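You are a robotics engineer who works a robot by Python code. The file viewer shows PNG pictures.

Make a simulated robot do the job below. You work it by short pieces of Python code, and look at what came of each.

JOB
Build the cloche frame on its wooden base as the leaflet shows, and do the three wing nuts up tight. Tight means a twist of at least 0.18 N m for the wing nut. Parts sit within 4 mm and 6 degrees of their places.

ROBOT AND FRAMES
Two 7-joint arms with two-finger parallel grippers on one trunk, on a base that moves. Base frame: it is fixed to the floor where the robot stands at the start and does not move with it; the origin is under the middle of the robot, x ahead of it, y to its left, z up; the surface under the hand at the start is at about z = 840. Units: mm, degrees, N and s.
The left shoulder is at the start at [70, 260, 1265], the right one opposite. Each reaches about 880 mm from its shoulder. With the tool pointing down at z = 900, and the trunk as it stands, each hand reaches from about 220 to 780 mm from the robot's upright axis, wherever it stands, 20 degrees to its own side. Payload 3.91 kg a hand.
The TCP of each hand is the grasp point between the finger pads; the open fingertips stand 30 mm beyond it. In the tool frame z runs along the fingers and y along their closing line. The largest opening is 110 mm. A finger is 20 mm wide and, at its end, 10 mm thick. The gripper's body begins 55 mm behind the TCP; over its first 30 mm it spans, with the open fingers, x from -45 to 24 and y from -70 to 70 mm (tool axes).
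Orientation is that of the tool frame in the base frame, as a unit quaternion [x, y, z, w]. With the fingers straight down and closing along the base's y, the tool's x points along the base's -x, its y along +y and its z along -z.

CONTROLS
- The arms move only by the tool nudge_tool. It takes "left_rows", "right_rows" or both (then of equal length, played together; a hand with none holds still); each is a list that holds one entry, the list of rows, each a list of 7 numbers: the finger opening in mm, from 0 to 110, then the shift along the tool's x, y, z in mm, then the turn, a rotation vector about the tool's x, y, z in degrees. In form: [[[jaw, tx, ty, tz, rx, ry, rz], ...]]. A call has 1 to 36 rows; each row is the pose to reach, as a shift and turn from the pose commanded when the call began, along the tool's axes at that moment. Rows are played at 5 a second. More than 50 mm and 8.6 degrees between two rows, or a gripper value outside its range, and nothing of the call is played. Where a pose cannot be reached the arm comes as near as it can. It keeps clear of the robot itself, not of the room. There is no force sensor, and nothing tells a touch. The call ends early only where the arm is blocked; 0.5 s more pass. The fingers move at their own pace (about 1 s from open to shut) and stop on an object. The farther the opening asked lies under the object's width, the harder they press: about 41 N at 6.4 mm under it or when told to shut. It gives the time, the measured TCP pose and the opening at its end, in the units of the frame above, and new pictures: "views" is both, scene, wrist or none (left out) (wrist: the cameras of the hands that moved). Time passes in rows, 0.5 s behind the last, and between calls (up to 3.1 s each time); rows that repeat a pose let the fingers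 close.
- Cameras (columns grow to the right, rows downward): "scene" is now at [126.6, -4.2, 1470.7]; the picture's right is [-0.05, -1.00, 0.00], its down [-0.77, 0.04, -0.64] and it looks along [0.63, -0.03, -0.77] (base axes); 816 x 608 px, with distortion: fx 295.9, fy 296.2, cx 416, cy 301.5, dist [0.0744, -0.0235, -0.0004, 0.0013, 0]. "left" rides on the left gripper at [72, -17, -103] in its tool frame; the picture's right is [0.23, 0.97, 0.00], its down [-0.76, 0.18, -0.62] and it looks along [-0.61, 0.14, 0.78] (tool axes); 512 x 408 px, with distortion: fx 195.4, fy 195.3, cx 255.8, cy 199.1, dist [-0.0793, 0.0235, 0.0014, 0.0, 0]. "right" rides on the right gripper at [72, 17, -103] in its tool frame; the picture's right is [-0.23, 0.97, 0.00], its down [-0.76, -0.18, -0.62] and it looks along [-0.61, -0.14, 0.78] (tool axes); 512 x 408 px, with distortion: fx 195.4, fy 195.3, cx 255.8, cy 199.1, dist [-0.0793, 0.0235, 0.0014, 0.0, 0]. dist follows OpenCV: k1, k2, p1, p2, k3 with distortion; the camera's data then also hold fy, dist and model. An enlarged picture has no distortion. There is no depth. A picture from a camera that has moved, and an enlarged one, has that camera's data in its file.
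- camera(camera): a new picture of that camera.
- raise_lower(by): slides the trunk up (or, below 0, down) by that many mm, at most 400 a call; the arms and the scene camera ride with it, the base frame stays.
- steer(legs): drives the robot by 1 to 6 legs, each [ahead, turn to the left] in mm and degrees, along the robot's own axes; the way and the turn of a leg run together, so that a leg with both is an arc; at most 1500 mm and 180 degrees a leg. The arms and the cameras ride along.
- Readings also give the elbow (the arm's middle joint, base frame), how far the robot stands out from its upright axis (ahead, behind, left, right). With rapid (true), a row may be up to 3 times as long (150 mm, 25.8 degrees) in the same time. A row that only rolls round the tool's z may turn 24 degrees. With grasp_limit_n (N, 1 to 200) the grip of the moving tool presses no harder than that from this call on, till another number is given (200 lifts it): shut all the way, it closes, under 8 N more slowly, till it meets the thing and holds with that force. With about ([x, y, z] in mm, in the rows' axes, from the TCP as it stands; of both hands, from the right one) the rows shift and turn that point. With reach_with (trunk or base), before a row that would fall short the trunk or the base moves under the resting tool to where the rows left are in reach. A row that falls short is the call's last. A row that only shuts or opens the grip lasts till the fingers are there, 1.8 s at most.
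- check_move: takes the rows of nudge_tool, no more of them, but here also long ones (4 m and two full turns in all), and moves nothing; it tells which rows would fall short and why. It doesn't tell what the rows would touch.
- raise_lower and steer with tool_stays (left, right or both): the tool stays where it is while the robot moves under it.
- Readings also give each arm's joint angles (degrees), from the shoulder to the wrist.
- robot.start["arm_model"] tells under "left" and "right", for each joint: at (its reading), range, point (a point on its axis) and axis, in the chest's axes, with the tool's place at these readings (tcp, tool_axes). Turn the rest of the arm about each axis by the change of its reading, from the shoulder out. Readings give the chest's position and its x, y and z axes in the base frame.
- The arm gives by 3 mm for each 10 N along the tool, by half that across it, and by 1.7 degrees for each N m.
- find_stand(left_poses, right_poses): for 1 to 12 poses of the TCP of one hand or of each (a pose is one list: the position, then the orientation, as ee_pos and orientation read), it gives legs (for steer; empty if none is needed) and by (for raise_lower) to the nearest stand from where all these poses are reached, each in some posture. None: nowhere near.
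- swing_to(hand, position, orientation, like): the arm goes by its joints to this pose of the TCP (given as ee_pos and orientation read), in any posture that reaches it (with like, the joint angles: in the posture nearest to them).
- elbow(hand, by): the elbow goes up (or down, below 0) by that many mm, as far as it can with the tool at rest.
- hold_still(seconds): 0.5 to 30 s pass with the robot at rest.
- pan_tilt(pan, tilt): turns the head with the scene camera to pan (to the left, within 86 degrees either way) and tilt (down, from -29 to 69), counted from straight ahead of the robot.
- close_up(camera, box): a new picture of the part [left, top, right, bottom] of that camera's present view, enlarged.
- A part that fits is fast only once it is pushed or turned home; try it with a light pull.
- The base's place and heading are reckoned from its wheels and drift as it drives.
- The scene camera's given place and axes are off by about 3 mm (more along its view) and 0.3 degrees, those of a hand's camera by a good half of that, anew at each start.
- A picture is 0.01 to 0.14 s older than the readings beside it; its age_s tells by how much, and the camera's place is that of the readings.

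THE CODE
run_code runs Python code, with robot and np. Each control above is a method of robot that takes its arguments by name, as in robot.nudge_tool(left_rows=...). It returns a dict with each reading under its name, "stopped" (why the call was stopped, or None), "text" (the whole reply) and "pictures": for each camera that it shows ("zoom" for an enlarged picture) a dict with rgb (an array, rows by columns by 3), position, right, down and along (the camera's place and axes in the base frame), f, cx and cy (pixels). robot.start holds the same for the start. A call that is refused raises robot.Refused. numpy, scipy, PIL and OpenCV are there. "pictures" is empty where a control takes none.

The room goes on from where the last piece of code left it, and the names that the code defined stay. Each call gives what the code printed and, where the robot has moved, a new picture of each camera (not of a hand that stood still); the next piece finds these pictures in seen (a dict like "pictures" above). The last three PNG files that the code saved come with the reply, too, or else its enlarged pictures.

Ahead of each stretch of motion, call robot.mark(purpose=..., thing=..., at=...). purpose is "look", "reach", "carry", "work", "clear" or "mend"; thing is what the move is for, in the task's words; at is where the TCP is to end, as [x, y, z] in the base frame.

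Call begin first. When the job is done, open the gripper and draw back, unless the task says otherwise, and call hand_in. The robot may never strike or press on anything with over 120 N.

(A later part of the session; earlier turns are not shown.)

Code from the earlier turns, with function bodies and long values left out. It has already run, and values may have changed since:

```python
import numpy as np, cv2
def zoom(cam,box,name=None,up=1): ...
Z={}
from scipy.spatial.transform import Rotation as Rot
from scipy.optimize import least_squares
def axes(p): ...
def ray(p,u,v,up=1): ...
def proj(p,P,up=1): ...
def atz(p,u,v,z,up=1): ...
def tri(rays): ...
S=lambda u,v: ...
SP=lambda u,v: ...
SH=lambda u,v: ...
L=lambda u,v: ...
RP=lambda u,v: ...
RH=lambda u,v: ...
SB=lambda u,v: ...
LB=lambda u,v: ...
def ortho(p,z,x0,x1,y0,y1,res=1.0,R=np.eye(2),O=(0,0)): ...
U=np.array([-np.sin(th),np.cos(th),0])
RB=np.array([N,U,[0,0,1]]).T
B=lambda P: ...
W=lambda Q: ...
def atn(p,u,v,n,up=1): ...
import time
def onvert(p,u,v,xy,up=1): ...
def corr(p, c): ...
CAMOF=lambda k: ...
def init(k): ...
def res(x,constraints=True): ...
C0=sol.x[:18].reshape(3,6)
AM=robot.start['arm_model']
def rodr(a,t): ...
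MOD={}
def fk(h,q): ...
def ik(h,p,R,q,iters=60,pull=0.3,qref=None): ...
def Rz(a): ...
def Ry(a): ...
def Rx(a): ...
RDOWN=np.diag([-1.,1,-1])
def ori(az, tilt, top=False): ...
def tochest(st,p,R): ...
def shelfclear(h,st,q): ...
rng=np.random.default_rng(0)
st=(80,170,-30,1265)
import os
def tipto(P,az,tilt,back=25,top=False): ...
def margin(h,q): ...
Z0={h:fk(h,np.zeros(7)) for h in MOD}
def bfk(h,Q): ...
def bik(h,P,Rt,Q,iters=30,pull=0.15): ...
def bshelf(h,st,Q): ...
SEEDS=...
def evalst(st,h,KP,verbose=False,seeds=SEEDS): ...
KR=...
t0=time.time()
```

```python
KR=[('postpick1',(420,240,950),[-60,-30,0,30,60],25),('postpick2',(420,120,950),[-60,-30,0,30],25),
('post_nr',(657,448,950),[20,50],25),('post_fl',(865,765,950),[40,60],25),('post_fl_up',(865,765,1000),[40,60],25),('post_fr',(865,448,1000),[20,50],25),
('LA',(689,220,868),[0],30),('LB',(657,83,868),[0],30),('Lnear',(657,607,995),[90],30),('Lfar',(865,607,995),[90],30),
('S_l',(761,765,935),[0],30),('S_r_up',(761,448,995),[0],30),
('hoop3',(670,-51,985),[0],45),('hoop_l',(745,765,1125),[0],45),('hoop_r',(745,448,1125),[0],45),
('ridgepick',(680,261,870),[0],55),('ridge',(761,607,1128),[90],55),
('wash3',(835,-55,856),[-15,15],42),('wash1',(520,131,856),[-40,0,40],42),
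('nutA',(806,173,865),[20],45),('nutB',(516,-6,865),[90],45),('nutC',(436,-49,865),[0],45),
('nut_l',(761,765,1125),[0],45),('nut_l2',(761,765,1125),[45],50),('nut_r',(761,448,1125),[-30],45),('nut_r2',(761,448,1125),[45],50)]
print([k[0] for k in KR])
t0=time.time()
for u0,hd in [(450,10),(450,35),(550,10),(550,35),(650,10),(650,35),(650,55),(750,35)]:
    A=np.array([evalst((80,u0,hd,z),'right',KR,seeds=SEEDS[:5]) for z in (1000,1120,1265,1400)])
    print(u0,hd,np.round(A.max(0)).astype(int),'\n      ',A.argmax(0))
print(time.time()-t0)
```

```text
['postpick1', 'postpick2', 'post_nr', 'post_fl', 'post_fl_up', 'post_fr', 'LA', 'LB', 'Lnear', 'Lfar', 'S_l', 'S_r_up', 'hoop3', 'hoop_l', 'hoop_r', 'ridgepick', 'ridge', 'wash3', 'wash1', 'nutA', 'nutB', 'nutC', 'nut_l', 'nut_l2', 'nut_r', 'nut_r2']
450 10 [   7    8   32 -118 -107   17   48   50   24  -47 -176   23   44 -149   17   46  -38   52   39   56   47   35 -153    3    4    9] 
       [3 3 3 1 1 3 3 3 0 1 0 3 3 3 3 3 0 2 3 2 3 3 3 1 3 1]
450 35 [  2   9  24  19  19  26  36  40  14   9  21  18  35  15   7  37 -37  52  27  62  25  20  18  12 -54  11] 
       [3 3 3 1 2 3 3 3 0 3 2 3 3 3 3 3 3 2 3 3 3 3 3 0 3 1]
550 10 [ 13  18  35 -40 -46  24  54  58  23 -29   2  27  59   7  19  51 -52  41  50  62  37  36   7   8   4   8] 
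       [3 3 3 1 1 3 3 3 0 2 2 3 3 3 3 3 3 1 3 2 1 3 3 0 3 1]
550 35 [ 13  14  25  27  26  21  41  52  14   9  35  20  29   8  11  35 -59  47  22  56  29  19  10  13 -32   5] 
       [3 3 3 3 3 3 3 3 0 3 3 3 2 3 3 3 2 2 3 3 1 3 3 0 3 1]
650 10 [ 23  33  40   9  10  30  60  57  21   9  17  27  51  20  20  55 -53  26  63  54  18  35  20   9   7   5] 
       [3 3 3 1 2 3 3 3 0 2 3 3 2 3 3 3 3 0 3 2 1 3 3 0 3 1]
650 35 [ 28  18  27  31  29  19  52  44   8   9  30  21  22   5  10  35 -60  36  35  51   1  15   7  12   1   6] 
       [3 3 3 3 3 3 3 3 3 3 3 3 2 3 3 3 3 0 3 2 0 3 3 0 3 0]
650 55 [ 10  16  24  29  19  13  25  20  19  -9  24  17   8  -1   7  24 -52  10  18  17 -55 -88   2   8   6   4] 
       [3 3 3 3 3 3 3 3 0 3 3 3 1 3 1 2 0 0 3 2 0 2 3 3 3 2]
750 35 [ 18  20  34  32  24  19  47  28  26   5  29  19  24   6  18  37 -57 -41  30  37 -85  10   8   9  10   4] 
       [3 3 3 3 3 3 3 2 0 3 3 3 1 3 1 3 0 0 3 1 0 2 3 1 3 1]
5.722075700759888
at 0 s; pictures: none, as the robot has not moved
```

```python
for st in [(70,620,18,1400),(70,620,18,1300)]:
    print(st); evalst(st,'right',KR,True,seeds=SEEDS[:3])
lf0=zoom('scene',[15,140,195,285])
print('leaflet front bottom',B(atz(lf0,703,567,846)),B(atz(lf0,187,492,846)))
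o,d=ray(lf0,612,86); 
for uu in (870,880,900): print(B(o+d*(uu-o@U)/(d@U)))
```

```text
(70, 620, 18, 1400)
postpick1     19.4 [ -1.  99. -76. 125.   7. -10.  50.] [60, 25] err 0 0 shelf 293
postpick2     29.8 [ -4. 102. -90. 114.  28.  -6.  73.] [30, 25] err 0 0 shelf 319
post_nr       38.1 [ 57.  61. -84. 106. -45. -23.  89.] [50, 25] err 0 0 shelf 79
post_fl      -31.8 [ 60. -11.  13.  17.  11. -54. -29.] [40, 25] err 28 3 shelf 55
post_fl_up     2.3 [ 65.  -9.  -3.  17.  -8. -57.  -5.] [40, 25] err 0 0 shelf 15
post_fr      -26.5 [ 57.  36. -43.  58. -66. -36.  82.] [20, 25] err 0 0 shelf -17
LA            54.9 [ 12.  67. -44.  89. -26. -30.  98.] [0, 30] err 0 0 shelf 188
LB            63.7 [  4.  77. -51.  79. -13. -10.  97.] [0, 30] err 0 0 shelf 210
Lnear          6.8 [ 61.  42. -73.  93. -61.  -7.  59.] [90, 30] err 0 0 shelf 17
Lfar         -13.2 [  75.   11. -146.   10.   -1.   64.   87.] [90, 30] err 1 0 shelf -2
S_l           23.2 [ 57.   0. -62.  47. -46. -61. 114.] [0, 30] err 0 0 shelf 80
S_r_up         6.2 [ 55.  47. -63.  94. -71. -48. 138.] [0, 30] err 0 0 shelf 16
hoop3         54.8 [  0.  91. -66.  70.  19.   7. 110.] [0, 45] err 0 0 shelf 187
hoop_l        16.0 [ 50.  -0. -38.  84. -45. -99.  95.] [0, 45] err 0 0 shelf 41
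hoop_r         1.3 [ 83.  51. -90. 118. -81. -51. 171.] [0, 45] err 0 0 shelf 29
ridgepick     50.7 [  0.  60. -53.  93.  28. -34.  71.] [0, 55] err 0 0 shelf 306
ridge        -60.0 [ 79.  47. -90.  78. -36.  29.  58.] [90, 55] err 0 0 shelf -50
wash3        -46.3 [ 44.  63. -99.  37.  -1.   3. 120.] [-15, 42] err 66 1 shelf 160
wash1         52.7 [ -9.  80. -73.  81.  31.  15.  70.] [40, 42] err 0 0 shelf 310
nutA          35.9 [ 37.  60. -80.  51.  -1.  11.  84.] [20, 45] err 0 0 shelf 151
nutB         -55.1 [ 21.  63. -92.  16. -20.  90.   7.] [90, 45] err 54 1 shelf 242
nutC          22.5 [-24.  75. -85.  64.  62.  -6. 113.] [0, 45] err 0 0 shelf 356
nut_l         14.0 [ 52.   0. -38.  80. -48. -96.  99.] [0, 45] err 0 0 shelf 24
nut_l2       -12.4 [ 49.  15. -34.  89. -59. -54.  75.] [45, 50] err 0 0 shelf -2
nut_r          3.5 [  33.   27.  -24.  110.  -13. -112.   75.] [-30, 45] err 0 0 shelf 23
nut_r2         2.1 [ 73.  71. -87. 108. -29. -13.  89.] [45, 50] err 0 0 shelf 12
(70, 620, 18, 1300)
postpick1      7.9 [  9. 115. -79. 136.   1.  -6.  55.] [60, 25] err 0 0 shelf 293
postpick2     18.9 [  9. 118. -96. 125.  21.  -1.  74.] [30, 25] err 0 0 shelf 334
post_nr       27.7 [ 78.  65. -93. 116. -55. -17. 103.] [50, 25] err 0 0 shelf 71
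post_fl        7.5 [ 68.  -4. -15.  22. -34. -60.  24.] [40, 25] err 0 0 shelf 42
post_fl_up     6.4 [ 71.  -5.   4.  21. -31. -70.  -8.] [60, 25] err 0 0 shelf 28
post_fr      -26.6 [ 88.  44. -94.  70. -61.  -9. 113.] [20, 25] err 0 0 shelf -17
LA            41.0 [ 17.  77. -41. 103. -40. -32. 112.] [0, 30] err 0 0 shelf 179
LB            50.6 [ 42.  91. -86.  93. -17. -11. 106.] [0, 30] err 0 0 shelf 203
Lnear         -0.8 [ 79.  45. -83. 102. -62.   1.  73.] [90, 30] err 0 0 shelf 9
Lfar         -29.0 [  90.   15. -127.   25.  -43.   55.   55.] [90, 30] err 0 0 shelf -19
S_l           15.0 [ 59.  -1. -43.  56. -69. -77. 121.] [0, 30] err 0 0 shelf 78
S_r_up       -10.0 [ 87.  49. -95. 104. -73. -32. 159.] [0, 30] err 0 0 shelf -0
hoop3         43.7 [ 51. 103. -95.  82.  -2.   9. 101.] [0, 45] err 0 0 shelf 186
hoop_l       -49.3 [ 99.   1. -94.  77. -84. -36. 172.] [0, 45] err 29 10 shelf 42
hoop_r       -13.5 [ 105.   51. -100.  122.  -84.  -36.  172.] [0, 45] err 2 6 shelf 43
ridgepick     33.0 [ 35.  76. -95. 111.  33. -46.  83.] [0, 55] err 0 0 shelf 260
ridge        -60.0 [ 86.  49. -82.  82. -48.  29.  62.] [90, 55] err 0 0 shelf -50
wash3         -4.8 [  53.   56. -114.   13.   -1.   24.  129.] [-15, 42] err 2 0 shelf 126
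wash1         45.9 [ -3.  96. -82.  98.  35.  12.  73.] [40, 42] err 0 0 shelf 297
nutA          56.6 [ 45.  74. -80.  72.  -9.   3.  86.] [20, 45] err 0 0 shelf 151
nutB           4.3 [ 24.  72. -95.  19.   0.  95.  27.] [90, 45] err 0 0 shelf 263
nutC          12.8 [ -18.   90. -101.   82.   71.  -10.  110.] [0, 45] err 0 0 shelf 317
nut_l        -32.2 [ 98.   1. -93.  73. -84. -36. 172.] [0, 45] err 20 6 shelf 34
nut_l2       -26.1 [ 90.  27. -85.  95. -53. -30. 120.] [45, 50] err 0 0 shelf -16
nut_r       -109.8 [ 113.   31. -118.  108.  -84.  -26.  172.] [-30, 45] err 31 39 shelf 20
nut_r2         3.9 [ 89.  73. -85. 112. -44.  -9.  99.] [45, 50] err 0 0 shelf 14
leaflet front bottom [483.27 870.2  846.  ] [ 426.78 1275.65  846.  ]
[ 618.81  870.   1111.22]
[ 624.85  880.   1106.88]
[ 636.91  900.   1098.19]
at 0 s; pictures: 025_zoom.png
```

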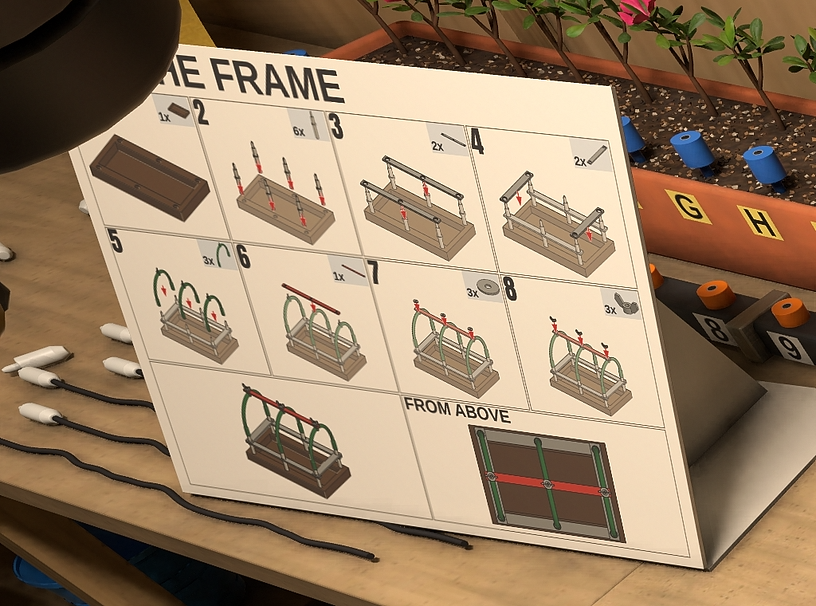

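```python
KR=[('postpick1',(420,240,945),[-30,0,30],38),('postpick2',(420,120,945),[-30,0,30],38),
('post_nr',(657,448,945),[30,50],38),('post_fl',(865,765,945),[40,55],38),('post_fl_up',(865,765,990),[40,55],38),('post_fr',(865,448,990),[20,40],38),
('LA_t',(689,220,868),[0],42,1),('LB_t',(657,83,868),[0],42,1),('Lnear_t',(657,607,995),[90],42,1),('Lfar_t',(865,607,995),[90],42,1),('Lfarlo_t',(865,607,925),[90],42,1),
('S_l_t',(761,765,995),[0],30,1),('S_r_t',(761,448,995),[0],30,1),
('hoop3',(683,-51,1003),[10],45),('hoop1',(685,38,1003),[30],45),('hoop_l',(761,765,1105),[30],48),('hoop_lu',(761,765,1138),[30],48),('hoop_r',(761,448,1138),[10],48),
('wash3',(835,-55,856),[-15,15],45),('wash1',(520,131,856),[0,30],45),
('nutA',(806,173,865),[20],48),('nutB',(516,-6,865),[90,0],48),('nutC',(436,-49,865),[0],48),
('nut_l',(761,765,1128),[10],48),('nut_l2',(761,765,1128),[45],50),('nut_m',(761,607,1128),[-10],48),('nut_r',(761,448,1128),[-20],48),('nut_r2',(761,448,1128),[40],50)]
print([k[0] for k in KR])
for u0,hd in [(600,10),(600,25),(680,10),(680,25),(760,20),(760,35)]:
    print(u0,hd)
    for z in (1150,1280,1410):
        print('   ',z,' '.join('%4d'%v for v in evalst((75,u0,hd,z),'right',KR,seeds=SEEDS[[0,1,2,5]])))
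```

```text
['postpick1', 'postpick2', 'post_nr', 'post_fl', 'post_fl_up', 'post_fr', 'LA_t', 'LB_t', 'Lnear_t', 'Lfar_t', 'Lfarlo_t', 'S_l_t', 'S_r_t', 'hoop3', 'hoop1', 'hoop_l', 'hoop_lu', 'hoop_r', 'wash3', 'wash1', 'nutA', 'nutB', 'nutC', 'nut_l', 'nut_l2', 'nut_m', 'nut_r', 'nut_r2']
600 10
    1150 -119    8   21    9    9   18   24   33   26    5    2    3    4   42   33   15   15   11   36   21   55   28   29    5    0  -48  -59   14
    1280  -13   16   28    5    9   17   36   44   33   -6  -34   -2   -8   53   54   -4    5   13   13   35   57   43   29    5  -19  -69  -79   12
    1410   16   32   42  -37  -21   24   55   64   37  -44  -98    8    5   51   56    2  -11   15  -46   56   29   49   33    2   -2   16   13    9
600 25
    1150  -91   11    9   30   18   18   16   29   23    8    8   12    0   27   29   11   11    6   47   23   49   25    8  -18   -3  -79  -72   14
    1280    0   18   17   38   23   17   29   41   32    4    8   -2  -12   36   35   -4    6    5   30   25   62    9    3  -31  -26 -101  -47   10
    1410   18   14   32   24   25   19   49   58   36  -33  -21    3    0   41   45   10  -20   10  -43   30   42   21   14   17  -35    7    7    6
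680 10
    1150    1   17   23   29   19   18   32   45   25    8    8   14    5   41   42   16   16   13   -2   34   55   33   33    4    1  -43  -38   12
    1280    9   30   30   28   24   18   43   56   32    2  -26   -2   -4   40   46   -2    9   17  -34   48   45   45   24    3  -17  -60  -53   11
    1410   26   46   44   -4   10   20   63   50   37 -105  -60   15   11   24   35   25  -10   23  -90   57   -4   44   31   -5  -10   16   16    9
680 25
    1150    4   11   13   30   18   18   26   29   20    8    8   11    1   33   33   13   12    4   18   27   48   15    8  -25    0  -64  -49   10
    1280   13   12   20   38   17   18   37   47   30  -15    8   -6   -8   35   41   -3   12    9  -19   17   53    8    4  -37  -23  -83  -65   11
    1410   17   13   35   39   23   16   58   50   38  -36  -16  -10    5   11   21  -14  -16   20  -85   27   21   23    9  -14  -34   10   13    9
760 20
    1150   10   13   23   30   19   18   38   36   18    8    8    7    7    6   28   15   15    5  -75   32   48   22   18  -10    4  -42  -19   10
    1280   26   24   29   40   16   19   49   52   32  -14    8   -9    1  -14   21   -1   12   18  -82   29   31   18   20  -19  -16  -56  -29    9
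    1410   24   31   44   41   20   19   58   27   36   -9  -38   -7   15  -93  -34  -11  -11   23 -220   34  -31    3  -83    2  -24  -43  -10    8
760 35
    1150    3    4   20   28   18   17   27   20   23    8    8    4   11  -33   14    9    9   21 -131    8   36    6    9  -31    5  -48  -17   11
    1280    2    3   26   39   14   18   38   19   27  -20    8  -24    2  -67   -7   -2   12   16 -143    7   17    9   -5  -43  -18  -69    0   11
    1410    1    8   41   45   17   20   44    6   36  -47    8  -26    8 -141 -106  -20  -16   20 -206   17  -71  -86 -143  -33  -29   14   -9   10
at 0 s; pictures: none, as the robot has not moved
```

```python
robot.mark(purpose='look',thing='the way along the bench',at=[609.9,216.4,1118.2])
r=robot.pan_tilt(pan=80,tilt=38); print(r['text'])
PL=r['pictures']['scene']
```

```text
t: 2.0
left_ee_pos: [610.0, 216.4, 1118.2]
left_orientation: [0.0, 1.0, 0.0, 0.0]
left_opening: 110.2
left_joint angles: [111.8, 19.5, -110.1, 74.5, -83.6, 23.1, 142.7]
left_elbow: [414.8, 359.8, 1391.3]
right_ee_pos: [536.3, -272.8, 1114.4]
right_orientation: [0.0, 1.0, 0.0, -0.001]
right_opening: 110.1
right_joint angles: [114.3, 34.2, -107.4, 99.1, -83.6, 19.2, 152.9]
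right_elbow: [370.4, -448.4, 1392.2]
trunk travel left (down, up): [-775.0, 165.0]
robot x, y, heading: [-0.6, -0.9, -0.1]
stands out: [663.0, 284.0, 439.0, 524.0]
chest position: [-0.5, 0.2, 1265.6]
chest axes: [[1.0, 0.0, -0.0002], [0.0, 1.0, 0.0], [0.0002, 0.0, 1.0]]
head pan, tilt: [79.9, 38.0]
at 2 s; pictures: scene
```

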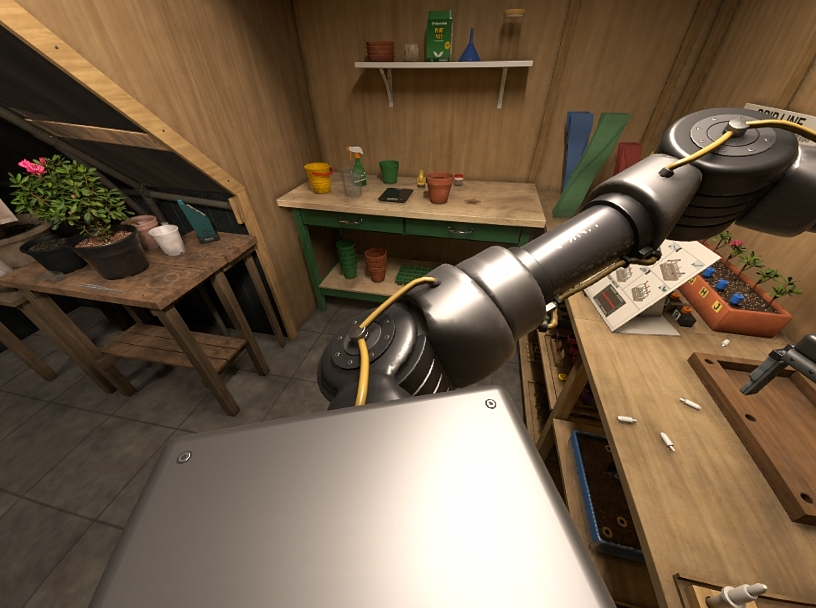

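```python
for nm,uv,z in [('leg1',(232,414),0),('leg2',(108,392),0),('leg3',(263,374),0),('corner',(163,305),780),('post',(292,338),0),('green leg',(322,306),0)]: print(nm,B(atz(PL,*uv,z)))
print(PL['position'],PL['right'],PL['along'])
Z['p_base']=zoom('scene',[660,300,816,560],'a.png',1.5)
```

```text
leg1 [-1124.95   810.87     0.  ]
leg2 [-1895.62   810.56     0.  ]
leg3 [-1123.4   1079.44     0.  ]
corner [-1061.73   787.63   780.  ]
post [-1113.32  1395.08     0.  ]
green leg [-1067.74  1766.96     0.  ]
[  65.4   84.9 1488.6] [ 0.98 -0.17 -0.  ] [ 0.14  0.78 -0.62]
at 2 s; pictures: a.png
```

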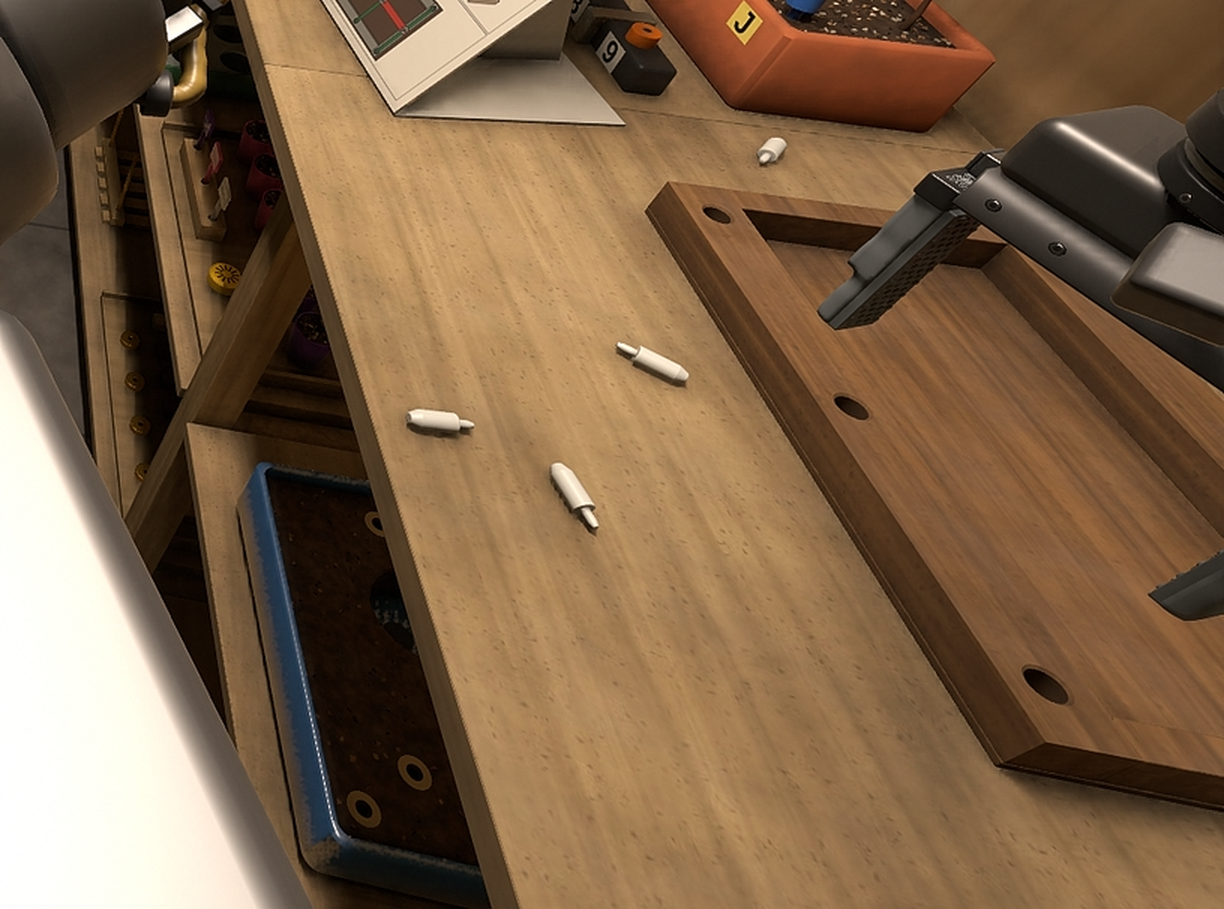

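```python
from scipy.spatial.transform import Slerp
OB=np.zeros(3)   # bench origin in base frame
def B(P): return (np.asarray(P,float)-OB)@RB
def W(Q): return np.asarray(Q,float)@RB.T+OB
LAST=r; LOG=[]
def meas(h,r=None):
    r=r or LAST; return B(r[h+'_ee_pos']),RB.T@Rot.from_quat(r[h+'_orientation']).as_matrix()
def stance(r=None):
    r=r or LAST; c=B(r['chest position']); x=RB.T@np.array(r['chest axes'][0]); return (c[0],c[1],np.degrees(np.arctan2(x[1],x[0])),c[2])
def fkb(h,q,st):
    p,R,pts,axs=fk(h,q); A=Rz(st[2]); o=np.array([st[0],st[1],st[3]]); return A@p+o,A@R,pts@A.T+o
CMD={h:(B(np.array(AM[h]['tcp'])+[0,0,1265.]),RB.T@RDOWN) for h in MOD}; JAW={'left':110.,'right':110.}
def wp(p,R=None,jaw=None,v=42,w=8.0,stop=False,hold=0): return dict(p=np.array(p,float),R=R,jaw=jaw,v=v,w=w,stop=stop,hold=hold)
def plan(h,wps,start=None,smooth=1.6):
    p,R=start or CMD[h]; j=JAW[h]; out=[]; seg=[(p,R,j,0.)]
    def flush(seg):
        if len(seg)<2: return []
        T=np.array([s[3] for s in seg]); sm=min(smooth,T[-1]); n=int(np.ceil(T[-1]+sm-0.25)); n=max(n,1)
        sl=Slerp(T,Rot.from_matrix([s[1] for s in seg])); Pp=np.array([s[0] for s in seg]); Jj=[s[2] for s in seg]; res=[]
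        for k in range(1,n+1):
            t=k/n*(T[-1]+sm); tt=np.clip(np.linspace(t-sm,t,9),0,T[-1])
            res.append((np.array([np.interp(tt,T,Pp[:,i]).mean() for i in range(3)]),sl(tt).mean().as_matrix(),float(np.interp(min(t,T[-1]),T,Jj))))
        return res
    for w in wps:
        R2=R if w['R'] is None else w['R']; j2=j if w['jaw'] is None else w['jaw']
        dt=max(np.linalg.norm(w['p']-p)/w['v'],np.degrees(Rot.from_matrix(R.T@R2).magnitude())/w['w'],1e-3)
        seg.append((w['p'],R2,j2,seg[-1][3]+dt)); p,R,j=w['p'],R2,j2
        if w['stop'] or w['hold']:
            out+=flush(seg)+[(p,R,j)]*w['hold']; seg=[(p,R,j,0.)]
    return out+flush(seg)
def torows(start,poses):
    p0,R0=start; return [[float(j)]+[float(x) for x in R0.T@(p-p0)]+[float(x) for x in np.degrees(Rot.from_matrix(R0.T@R).as_rotvec())] for p,R,j in poses]
def simq(h,poses,q=None,st=None,pull=0.02):
    st=st or stance(); q=np.array(LAST[h+'_joint angles'] if q is None else q,float)[None]; Q=[];E=[]
    for p,R,j in poses:
        pc,Rc=tochest(st,p,R); q,e,er=bik(h,pc[None],Rc[None],q,iters=8,pull=pull); Q.append(q[0]); E.append(e[0]+2*er[0])
    Q=np.array(Q); return Q,np.array(E),bshelf(h,st,Q)
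def check(h,poses,verbose=True):
    out=[]
    idx=np.unique(np.r_[np.linspace(0,len(poses)-1,min(36,len(poses))).round().astype(int)])
    c=robot.check_move(**{h+'_rows':[torows(CMD[h],[poses[i] for i in idx])]})
    Q,E,S=simq(h,poses)
    if verbose: print(h,len(poses),'rows |',c['text'],'| sim err %.1f shelf min %.0f at %d'%(E.max(),S.min(),S.argmin()),'q',np.round(Q[-1]))
    return c
def status(h):
    p,R=meas(h); pc,Rc=CMD[h]; q=np.array(LAST[h+'_joint angles'])
    print(h,'t %.1f'%LAST['t'],'at',p,'meas-cmd',p-pc,np.degrees(Rot.from_matrix(R@Rc.T).as_rotvec()),'open',LAST[h+'_opening'],'\n   q',q,'shelf %.0f'%bshelf(h,stance(),q[None])[0],'trunk %.1f'%stance()[3],'stopped',LAST['stopped'])
def play(right=None,left=None,views='none',quiet=False,**kw):
    global LAST
    P={h:list(v) for h,v in(('right',right),('left',left)) if v}; n=max(len(v) for v in P.values())
    for h in P: P[h]+= [P[h][-1]]*(n-len(P[h]))
    k=int(np.ceil(n/36)); cuts=[int(round(n*i/k)) for i in range(k+1)]
    for a,b in zip(cuts,cuts[1:]):
        r=robot.nudge_tool(**{h+'_rows':[torows(CMD[h],P[h][a:b])] for h in P},views=views if b==n else 'none',**kw); LAST=r
        for h in P: CMD[h]=P[h][b-1][:2]; JAW[h]=P[h][b-1][2]
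        LOG.append(({h:CMD[h] for h in CMD},{k:v for k,v in r.items() if k!='pictures'}))
        if r['stopped'] or 'short' in r['text']:
            print('!!!',r['text']); [status(h) for h in P]; raise RuntimeError('stopped')
    if not quiet: [status(h) for h in P]
    return r
def fromchest(st,p,R): A=Rz(st[2]); return A@np.array(p,float)+[st[0],st[1],st[3]],A@R
st0=(0,0,21.4,1265)
RSIDE=lambda az,tilt=90:ori(az,tilt)@Rz(90)   # closing line vertical
print(RSIDE(0))
pl,Rl=fromchest(st0,(450,380,-60),RSIDE(-40,80))
pr,Rr=fromchest(st0,(470,-285,-140),ori(8,22))
PLl=plan('left',[wp(pl,Rl,40)]); PRr=plan('right',[wp(pr,Rr,40,v=10,w=2)])
check('left',PLl); check('right',PRr)
def drive(legs,st,step=20):
    n,u,hd,z=st; out=[]
    for a,t in legs:
        for k in range(step):
            hd+=t/step/2; n+=a/step*np.cos(np.radians(hd)); u+=a/step*np.sin(np.radians(hd)); hd+=t/step/2; out.append((n,u,hd,z))
    return out
f=lambda x:np.array(drive([(0,x[0]),(x[1],0),(200,10-21.4-x[0])],st0)[-1][:2])-[75,690]
x=least_squares(f,[75,500]).x; legs=[(0,x[0]),(x[1],0),(200,10-21.4-x[0])]; print(legs)
qr=simq('right',PRr)[0][-1]; ql=simq('left',PLl)[0][-1]
D=drive(legs,st0); print(min(bshelf('right',s,qr[None])[0] for s in D),min(bshelf('left',s,ql[None])[0] for s in D), max(s[0] for s in D))
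print(fkb('left',ql,D[-1])[0],fkb('right',qr,D[-1])[0])
```

```text
[[-0.  0.  1.]
 [ 1.  0.  0.]
 [-0.  1. -0.]]
left 20 rows | every row is in reach | sim err 0.0 shelf min 166 at 0 q [ 106.  101. -106.  133.  -12.    7.   -4.]
right 14 rows | every row is in reach | sim err 0.0 shelf min 62 at 0 q [ 124.   48. -111.  134.  -73.   -2.  167.]
[(0, np.float64(72.53068776263545)), (np.float64(547.4394577280115), 0), (200, np.float64(-83.93068776263544))]
62.58075999782017 276.25995036669735 75.00000000000033
[ 452.7  1142.26 1204.4 ] [ 587.88  490.83 1124.4 ]
at 2 s; pictures: scene
```

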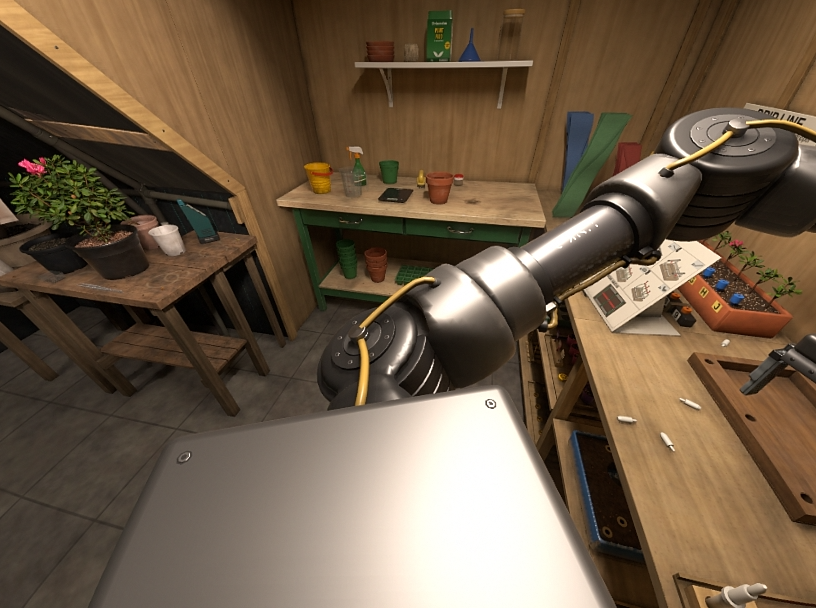

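```python
robot.mark(purpose='reach',thing='posts',at=[float(x) for x in W(pr)])
r=play(right=PRr,left=PLl,views='wrist'); print(r['text'])
def camrel(h,p):
    P,R=meas(h); print(h,'cam in tool (meas)',R.T@(B(p['position'])-P),' (cmd)',CMD[h][1].T@(B(p['position'])-CMD[h][0]),'axes',np.round((R.T@RB.T@axes(p)).T.ravel(),4).tolist())
for h in('left','right'):
    camrel(h,r['pictures'][h]); p,R,_=fkb(h,LAST[h+'_joint angles'],stance()); print('fk-cmd',p-CMD[h][0],np.degrees(Rot.from_matrix(R@CMD[h][1].T).as_rotvec()))
```

```text
right t 6.7 at [ 541.67  -92.97 1124.5 ] meas-cmd [ 0.08  0.89 -0.5 ] [ 0.27 -0.21  0.21] open 40.2 
   q [ 124.9   47.7 -112.2  134.   -71.7   -2.   166.8] shelf 139 trunk 1263.6 stopped None
left t 6.7 at [ 280.52  517.75 1205.8 ] meas-cmd [ 0.2  -0.24  0.8 ] [-0.21 -0.22 -0.13] open 40.4 
   q [ 114.4  101.9 -111.6  132.6  -15.3    8.    -3.4] shelf 456 trunk 1263.6 stopped None
t: 6.7
left_ee_pos: [450.1, 379.7, 1205.8]
left_orientation: [0.693, 0.323, 0.271, 0.585]
left_opening: 40.4
left_joint angles: [114.4, 101.9, -111.6, 132.6, -15.3, 8.0, -3.4]
left_elbow: [31.7, 638.1, 1232.8]
right_ee_pos: [470.4, -284.2, 1124.5]
right_orientation: [-0.07, 0.979, 0.015, 0.193]
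right_opening: 40.2
right_joint angles: [124.9, 47.7, -112.2, 134.0, -71.7, -2.0, 166.8]
right_elbow: [304.8, -519.0, 1411.2]
left joints allow a turn about the tool's z of: [160.0, -170.0]
right joints allow a turn about the tool's z of: [0.0, -340.0]
trunk travel left (down, up): [-775.0, 165.0]
robot x, y, heading: [-0.6, -0.9, -0.1]
stands out: [494.0, 284.0, 708.0, 596.0]
chest position: [0.2, 0.5, 1263.6]
chest axes: [[1.0, 0.0, -0.0002], [0.0, 1.0, -0.0002], [0.0002, 0.0002, 1.0]]
head pan, tilt: [79.9, 38.0]
left cam in tool (meas) [  74.55  -16.01 -103.35]  (cmd) [  74.63  -15.82 -102.95] axes [0.2264, 0.974, 0.0009, -0.7613, 0.1776, -0.6236, -0.6076, 0.1405, 0.7817]
fk-cmd [-0.28  0.82  0.64] [-0.1 -0.1 -0.2]
right cam in tool (meas) [  73.45   18.31 -104.47]  (cmd) [  73.78   18.5  -103.47] axes [-0.2281, 0.9736, 0.0019, -0.7629, -0.1776, -0.6217, -0.605, -0.1432, 0.7833]
fk-cmd [-0.08  0.56  0.34] [ 0.32 -0.04  0.07]
at 7 s; pictures: scene, right, left
```

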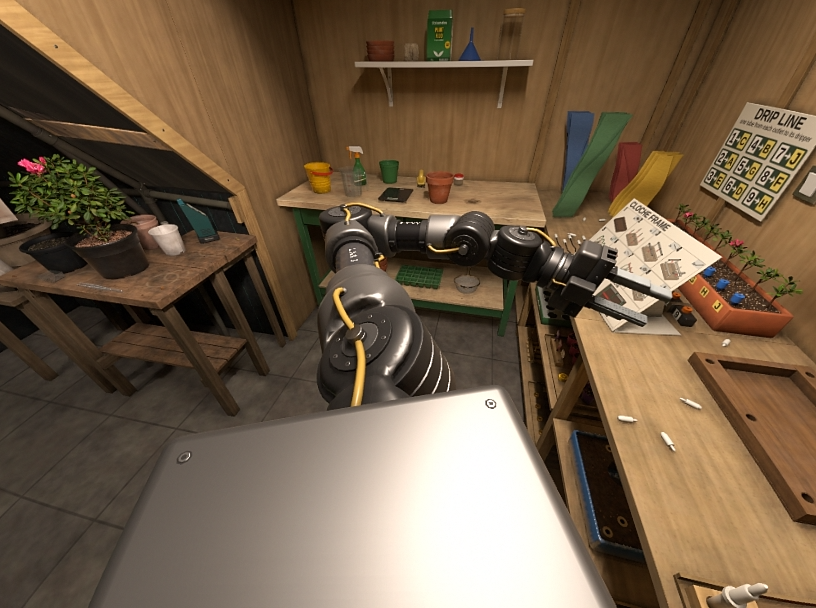

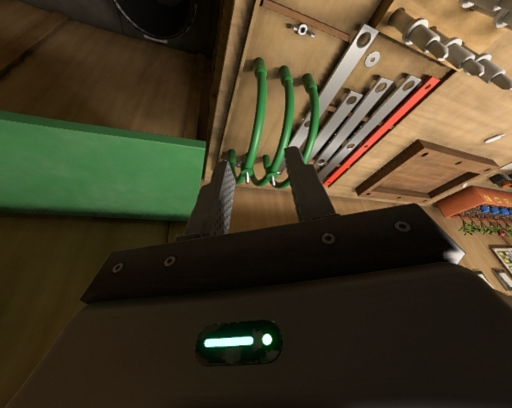

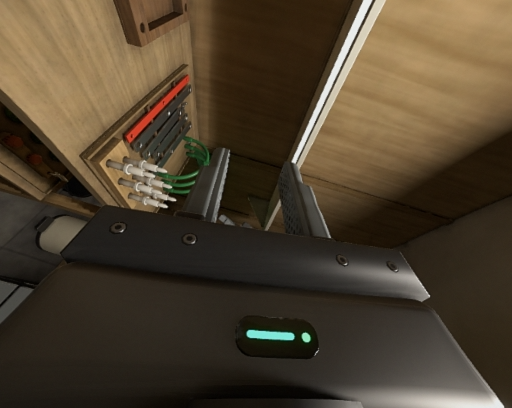

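```python
Z['l_shelf']=zoom('left',[280,0,420,170],'a.png',2)
Z['r_fing']=zoom('right',[180,125,350,250],'b.png',2)
Z['r_tray2']=zoom('right',[240,0,460,190],'c.png',2)
Z['l_tray2']=zoom('left',[70,0,230,210])
```

```text
at 7 s; pictures: a.png, b.png, c.png
```

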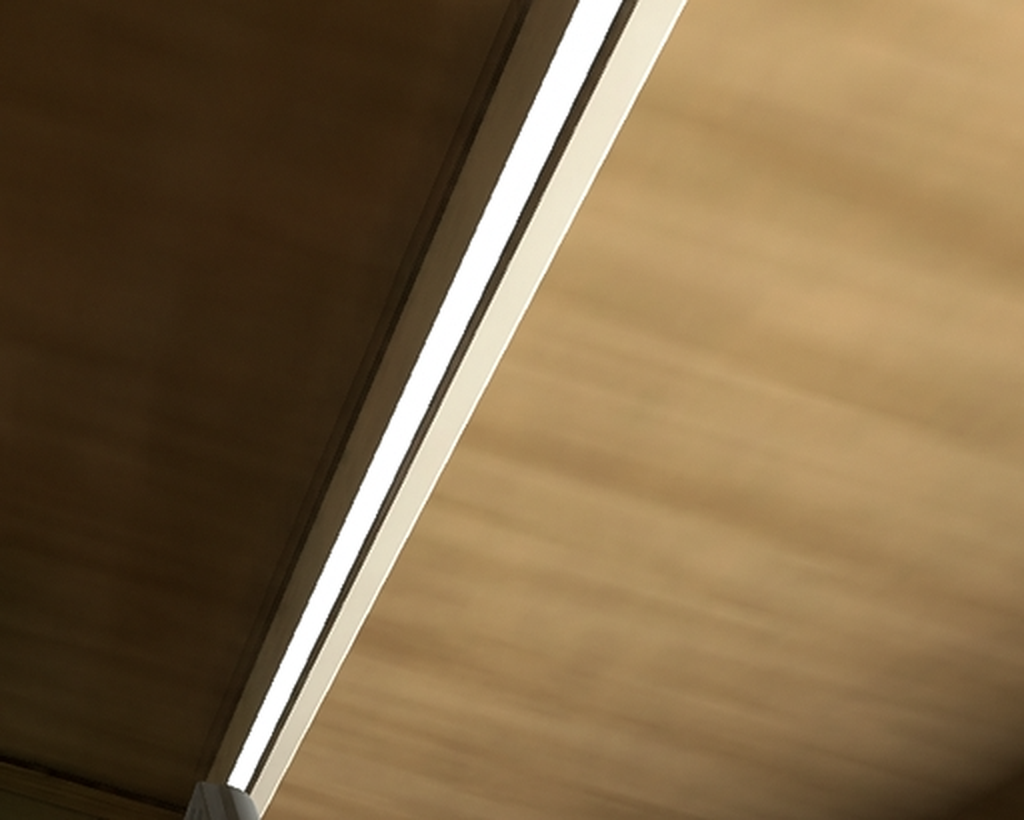

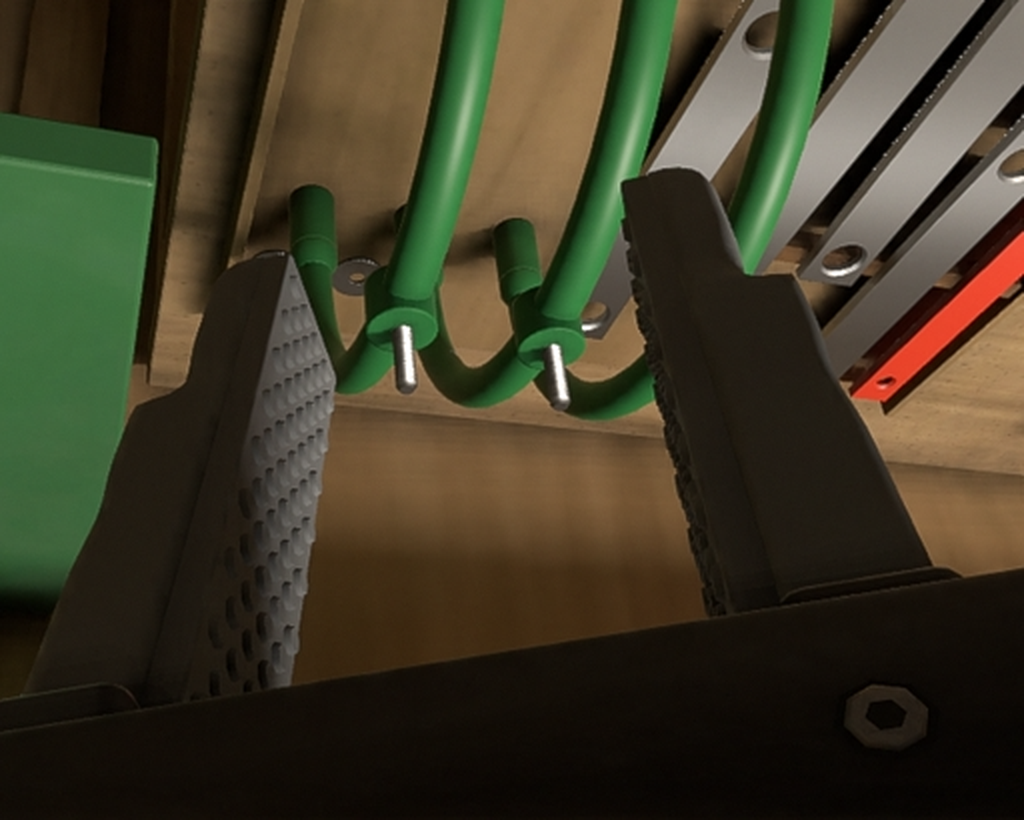

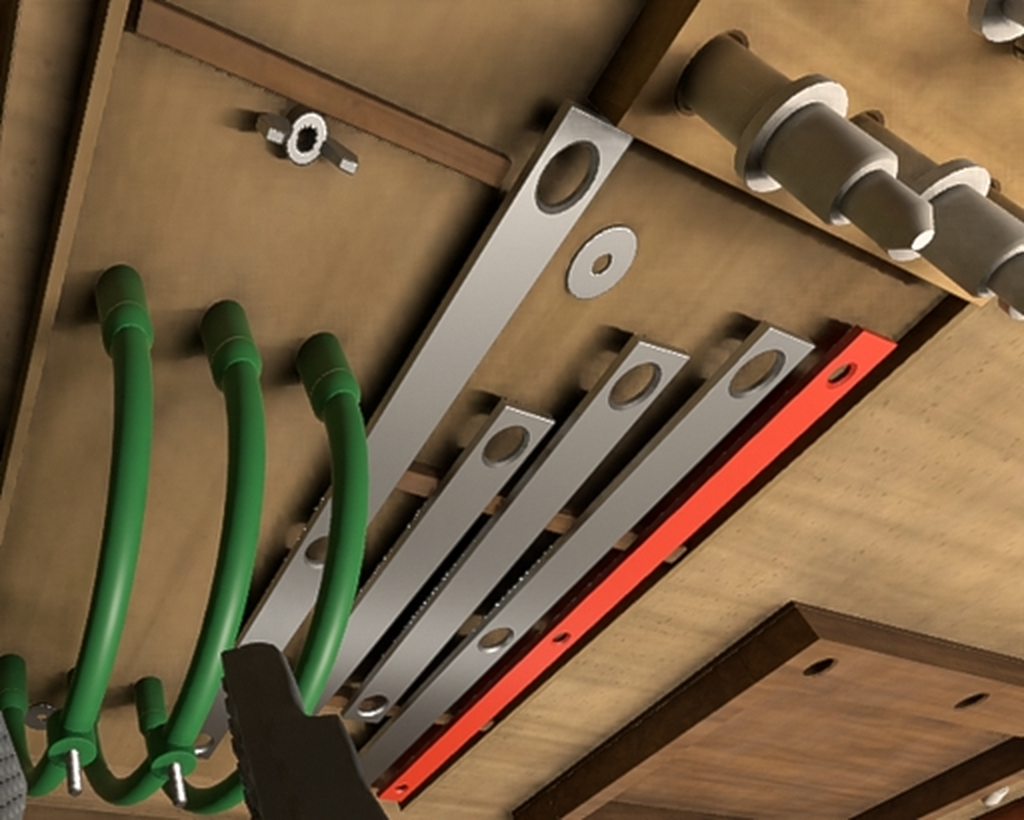

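```python
def bray(p,u,v,up=1):
    o,d=ray(p,u,v,up); return B(o),d@RB
def line2d(r1,r2):
    (o1,d1),(o2,d2)=r1,r2; A=np.array([d1[[0,2]],-d2[[0,2]]]).T; t=np.linalg.solve(A,(o2-o1)[[0,2]]); return (o1+t[0]*d1)[[0,2]]
shc=corr(Z['s_shelf'],C0[0]); ls=Z['l_shelf']
print('top front',line2d(bray(shc,600,253,1.5),bray(ls,686,0,2)),line2d(bray(shc,600,253,1.5),bray(ls,263,816,2)))
print('bottom front',line2d(bray(shc,600,284,1.5),bray(ls,638,0,2)),'LED bottom front',line2d(bray(shc,600,298,1.5),bray(ls,598,0,2)))
p,R=CMD['right']
for t in[(10,-20.1,30),(-10,-20.1,30),(10,20.1,30),(-10,20.1,30)]: print(t,proj(Z['r_fing'],W(p+R@np.array(t)),2))
print('start 110:',[proj(Z['r_hoops'],np.array([535.2,-271.8,1115])+RDOWN@np.array(t),2) for t in[(10,55,30),(-10,55,30)]],'seen (608,391),(608,511)')
```

```text
top front [ 706.73 1327.48] [ 700.62 1328.98]
bottom front [ 709.23 1312.12] LED bottom front [ 723.5 1301.2]
(10, -20.1, 30) [[273.49 264.86]]
(-10, -20.1, 30) [[319.51 389.74]]
(10, 20.1, 30) [[580.49 199.01]]
(-10, 20.1, 30) [[604.02 333.57]]
start 110: [array([[571.56, 405.52]]), array([[572.27, 518.  ]])] seen (608,391),(608,511)
at 7 s; pictures: none, as the robot has not moved
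```

```python
def ride(fn,**kw):
    # base or trunk move: commanded poses ride with the chest
    global LAST
    s0=stanceC(); r=fn(**kw); LAST=r
    if 'by' in kw: TRUNK[0]+=kw['by']
    s1=stanceC()
    for h in CMD: CMD[h]=fromchest(s1,*tochest(s0,*CMD[h]))
    return r
TRUNK=[1265.]
def stanceC():
    x,y,hd=LAST['robot x, y, heading']; c=B([x,y,0]); return (c[0],c[1],hd-np.degrees(np.arctan2(RB[1,0],RB[0,0])),TRUNK[0])
robot.mark(purpose='reach',thing='posts',at=[float(x) for x in W((588,491,1125))])
CH={h:tochest((0,0,21.4,1265),*CMD[h]) for h in CMD}
r=robot.steer(legs=[[0,72.5],[547,0],[200,-83.9]]); LAST=r; print(r['text']); print(stance(),stanceC())
r=robot.pan_tilt(pan=-33,tilt=48); LAST=r
```

```text
t: 16.7
left_ee_pos: [830.9, 897.1, 1204.4]
left_orientation: [0.722, 0.252, 0.212, 0.608]
left_opening: 40.4
left_joint angles: [120.4, 102.6, -117.4, 132.6, -16.4, 7.8, -4.4]
left_elbow: [467.5, 1231.9, 1225.9]
right_ee_pos: [717.1, 241.4, 1124.9]
right_orientation: [0.033, 0.981, -0.006, 0.191]
right_opening: 40.2
right_joint angles: [124.9, 47.2, -113.5, 134.1, -71.0, -2.9, 167.4]
right_elbow: [506.8, 46.8, 1419.0]
trunk travel left (down, up): [-779.0, 161.0]
robot x, y, heading: [314.4, 613.7, -11.4]
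stands out: [494.0, 284.0, 708.0, 594.0]
chest position: [312.9, 613.2, 1269.0]
chest axes: [[0.9799, -0.1993, 0.0002], [0.1993, 0.9799, -0.0004], [-0.0001, 0.0005, 1.0]]
head pan, tilt: [79.9, 38.0]
(np.float64(67.58492062755671), np.float64(685.0933721061435), np.float64(9.903532149116895), np.float64(1269.0)) (np.float64(68.79906595918172), np.float64(686.1062151905812), np.float64(9.999999999999998), 1265.0)
at 19 s; pictures: scene, right, left
```

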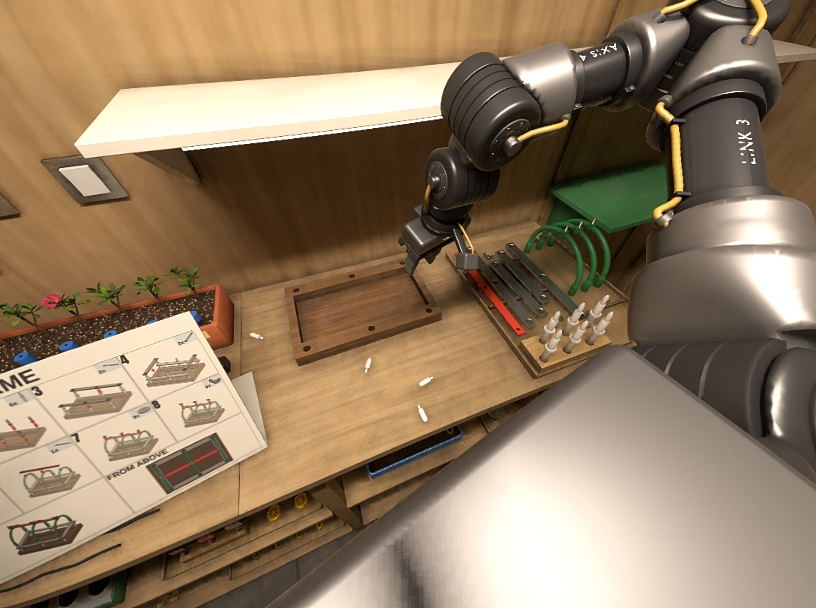

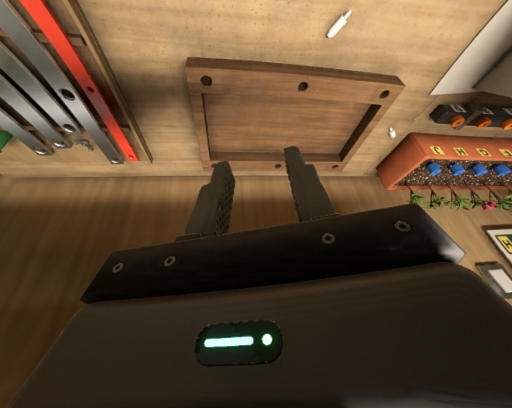

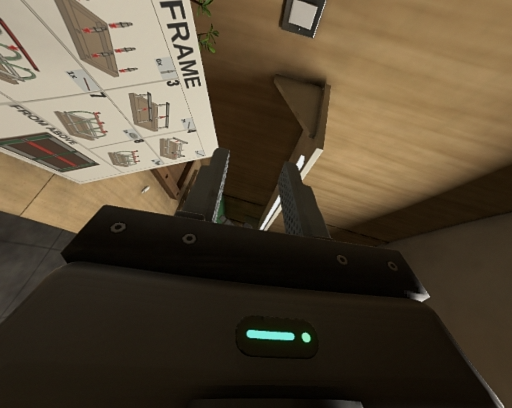

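```python
print(LAST['text'])
s1=stanceC(); 
for h in CMD: CMD[h]=fromchest(s1,*CH[h]); status(h)
PICS={}
def snap(cam,box,name,save=None,up=None):
    z=zoom(cam,box,save,up or (1.5 if cam=='scene' else 2)); z['cam']=cam; z['up']=up or (1.5 if cam=='scene' else 2); z['t']=LAST['t']; z['pose']=len(LOG)
    if cam!='scene': z['cmd']=CMD[cam]; z['meas']=meas(cam); z['fk']=fkb(cam,LAST[cam+'_joint angles'],stance())[:2]
    PICS[name]=z; return z
snap('scene',[275,245,450,375],'s1_base','a.png'); snap('scene',[510,280,630,380],'s1_posts','b.png'); snap('right',[175,40,415,185],'r1_base','c.png')
snap('scene',[455,205,620,345],'s1_rails'); snap('right',[0,0,170,175],'r1_rails')
```

```text
t: 19.0
left_ee_pos: [829.9, 896.8, 1203.7]
left_orientation: [0.723, 0.251, 0.21, 0.608]
left_opening: 40.4
left_joint angles: [120.4, 102.6, -117.3, 132.6, -16.4, 7.7, -4.3]
left_elbow: [467.5, 1231.9, 1225.9]
right_ee_pos: [717.2, 239.5, 1125.5]
right_orientation: [0.033, 0.981, -0.006, 0.191]
right_opening: 40.2
right_joint angles: [124.9, 47.2, -113.4, 134.1, -71.0, -2.9, 167.4]
right_elbow: [507.0, 45.6, 1422.1]
trunk travel left (down, up): [-779.0, 161.0]
robot x, y, heading: [314.4, 613.7, -11.4]
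stands out: [494.0, 284.0, 708.0, 594.0]
chest position: [313.2, 612.8, 1269.0]
chest axes: [[0.9799, -0.1995, -0.0001], [0.1995, 0.9799, -0.0001], [0.0001, 0.0001, 1.0]]
head pan, tilt: [-32.9, 48.0]
left t 19.0 at [ 445.46 1137.78 1203.7 ] meas-cmd [-0.51 -0.69 -1.3 ] [-0.12 -0.04 -0.38] open 40.4 
   q [ 120.4  102.6 -117.3  132.6  -16.4    7.7   -4.3] shelf 283 trunk 1269.0 stopped None
right t 19.0 at [ 580.37  484.68 1125.5 ] meas-cmd [-0.78 -2.37  0.5 ] [ 0.06 -0.02 -0.44] open 40.2 
   q [ 124.9   47.2 -113.4  134.1  -71.    -2.9  167.4] shelf 115 trunk 1269.0 stopped None
at 19 s; pictures: a.png, b.png, c.png
```

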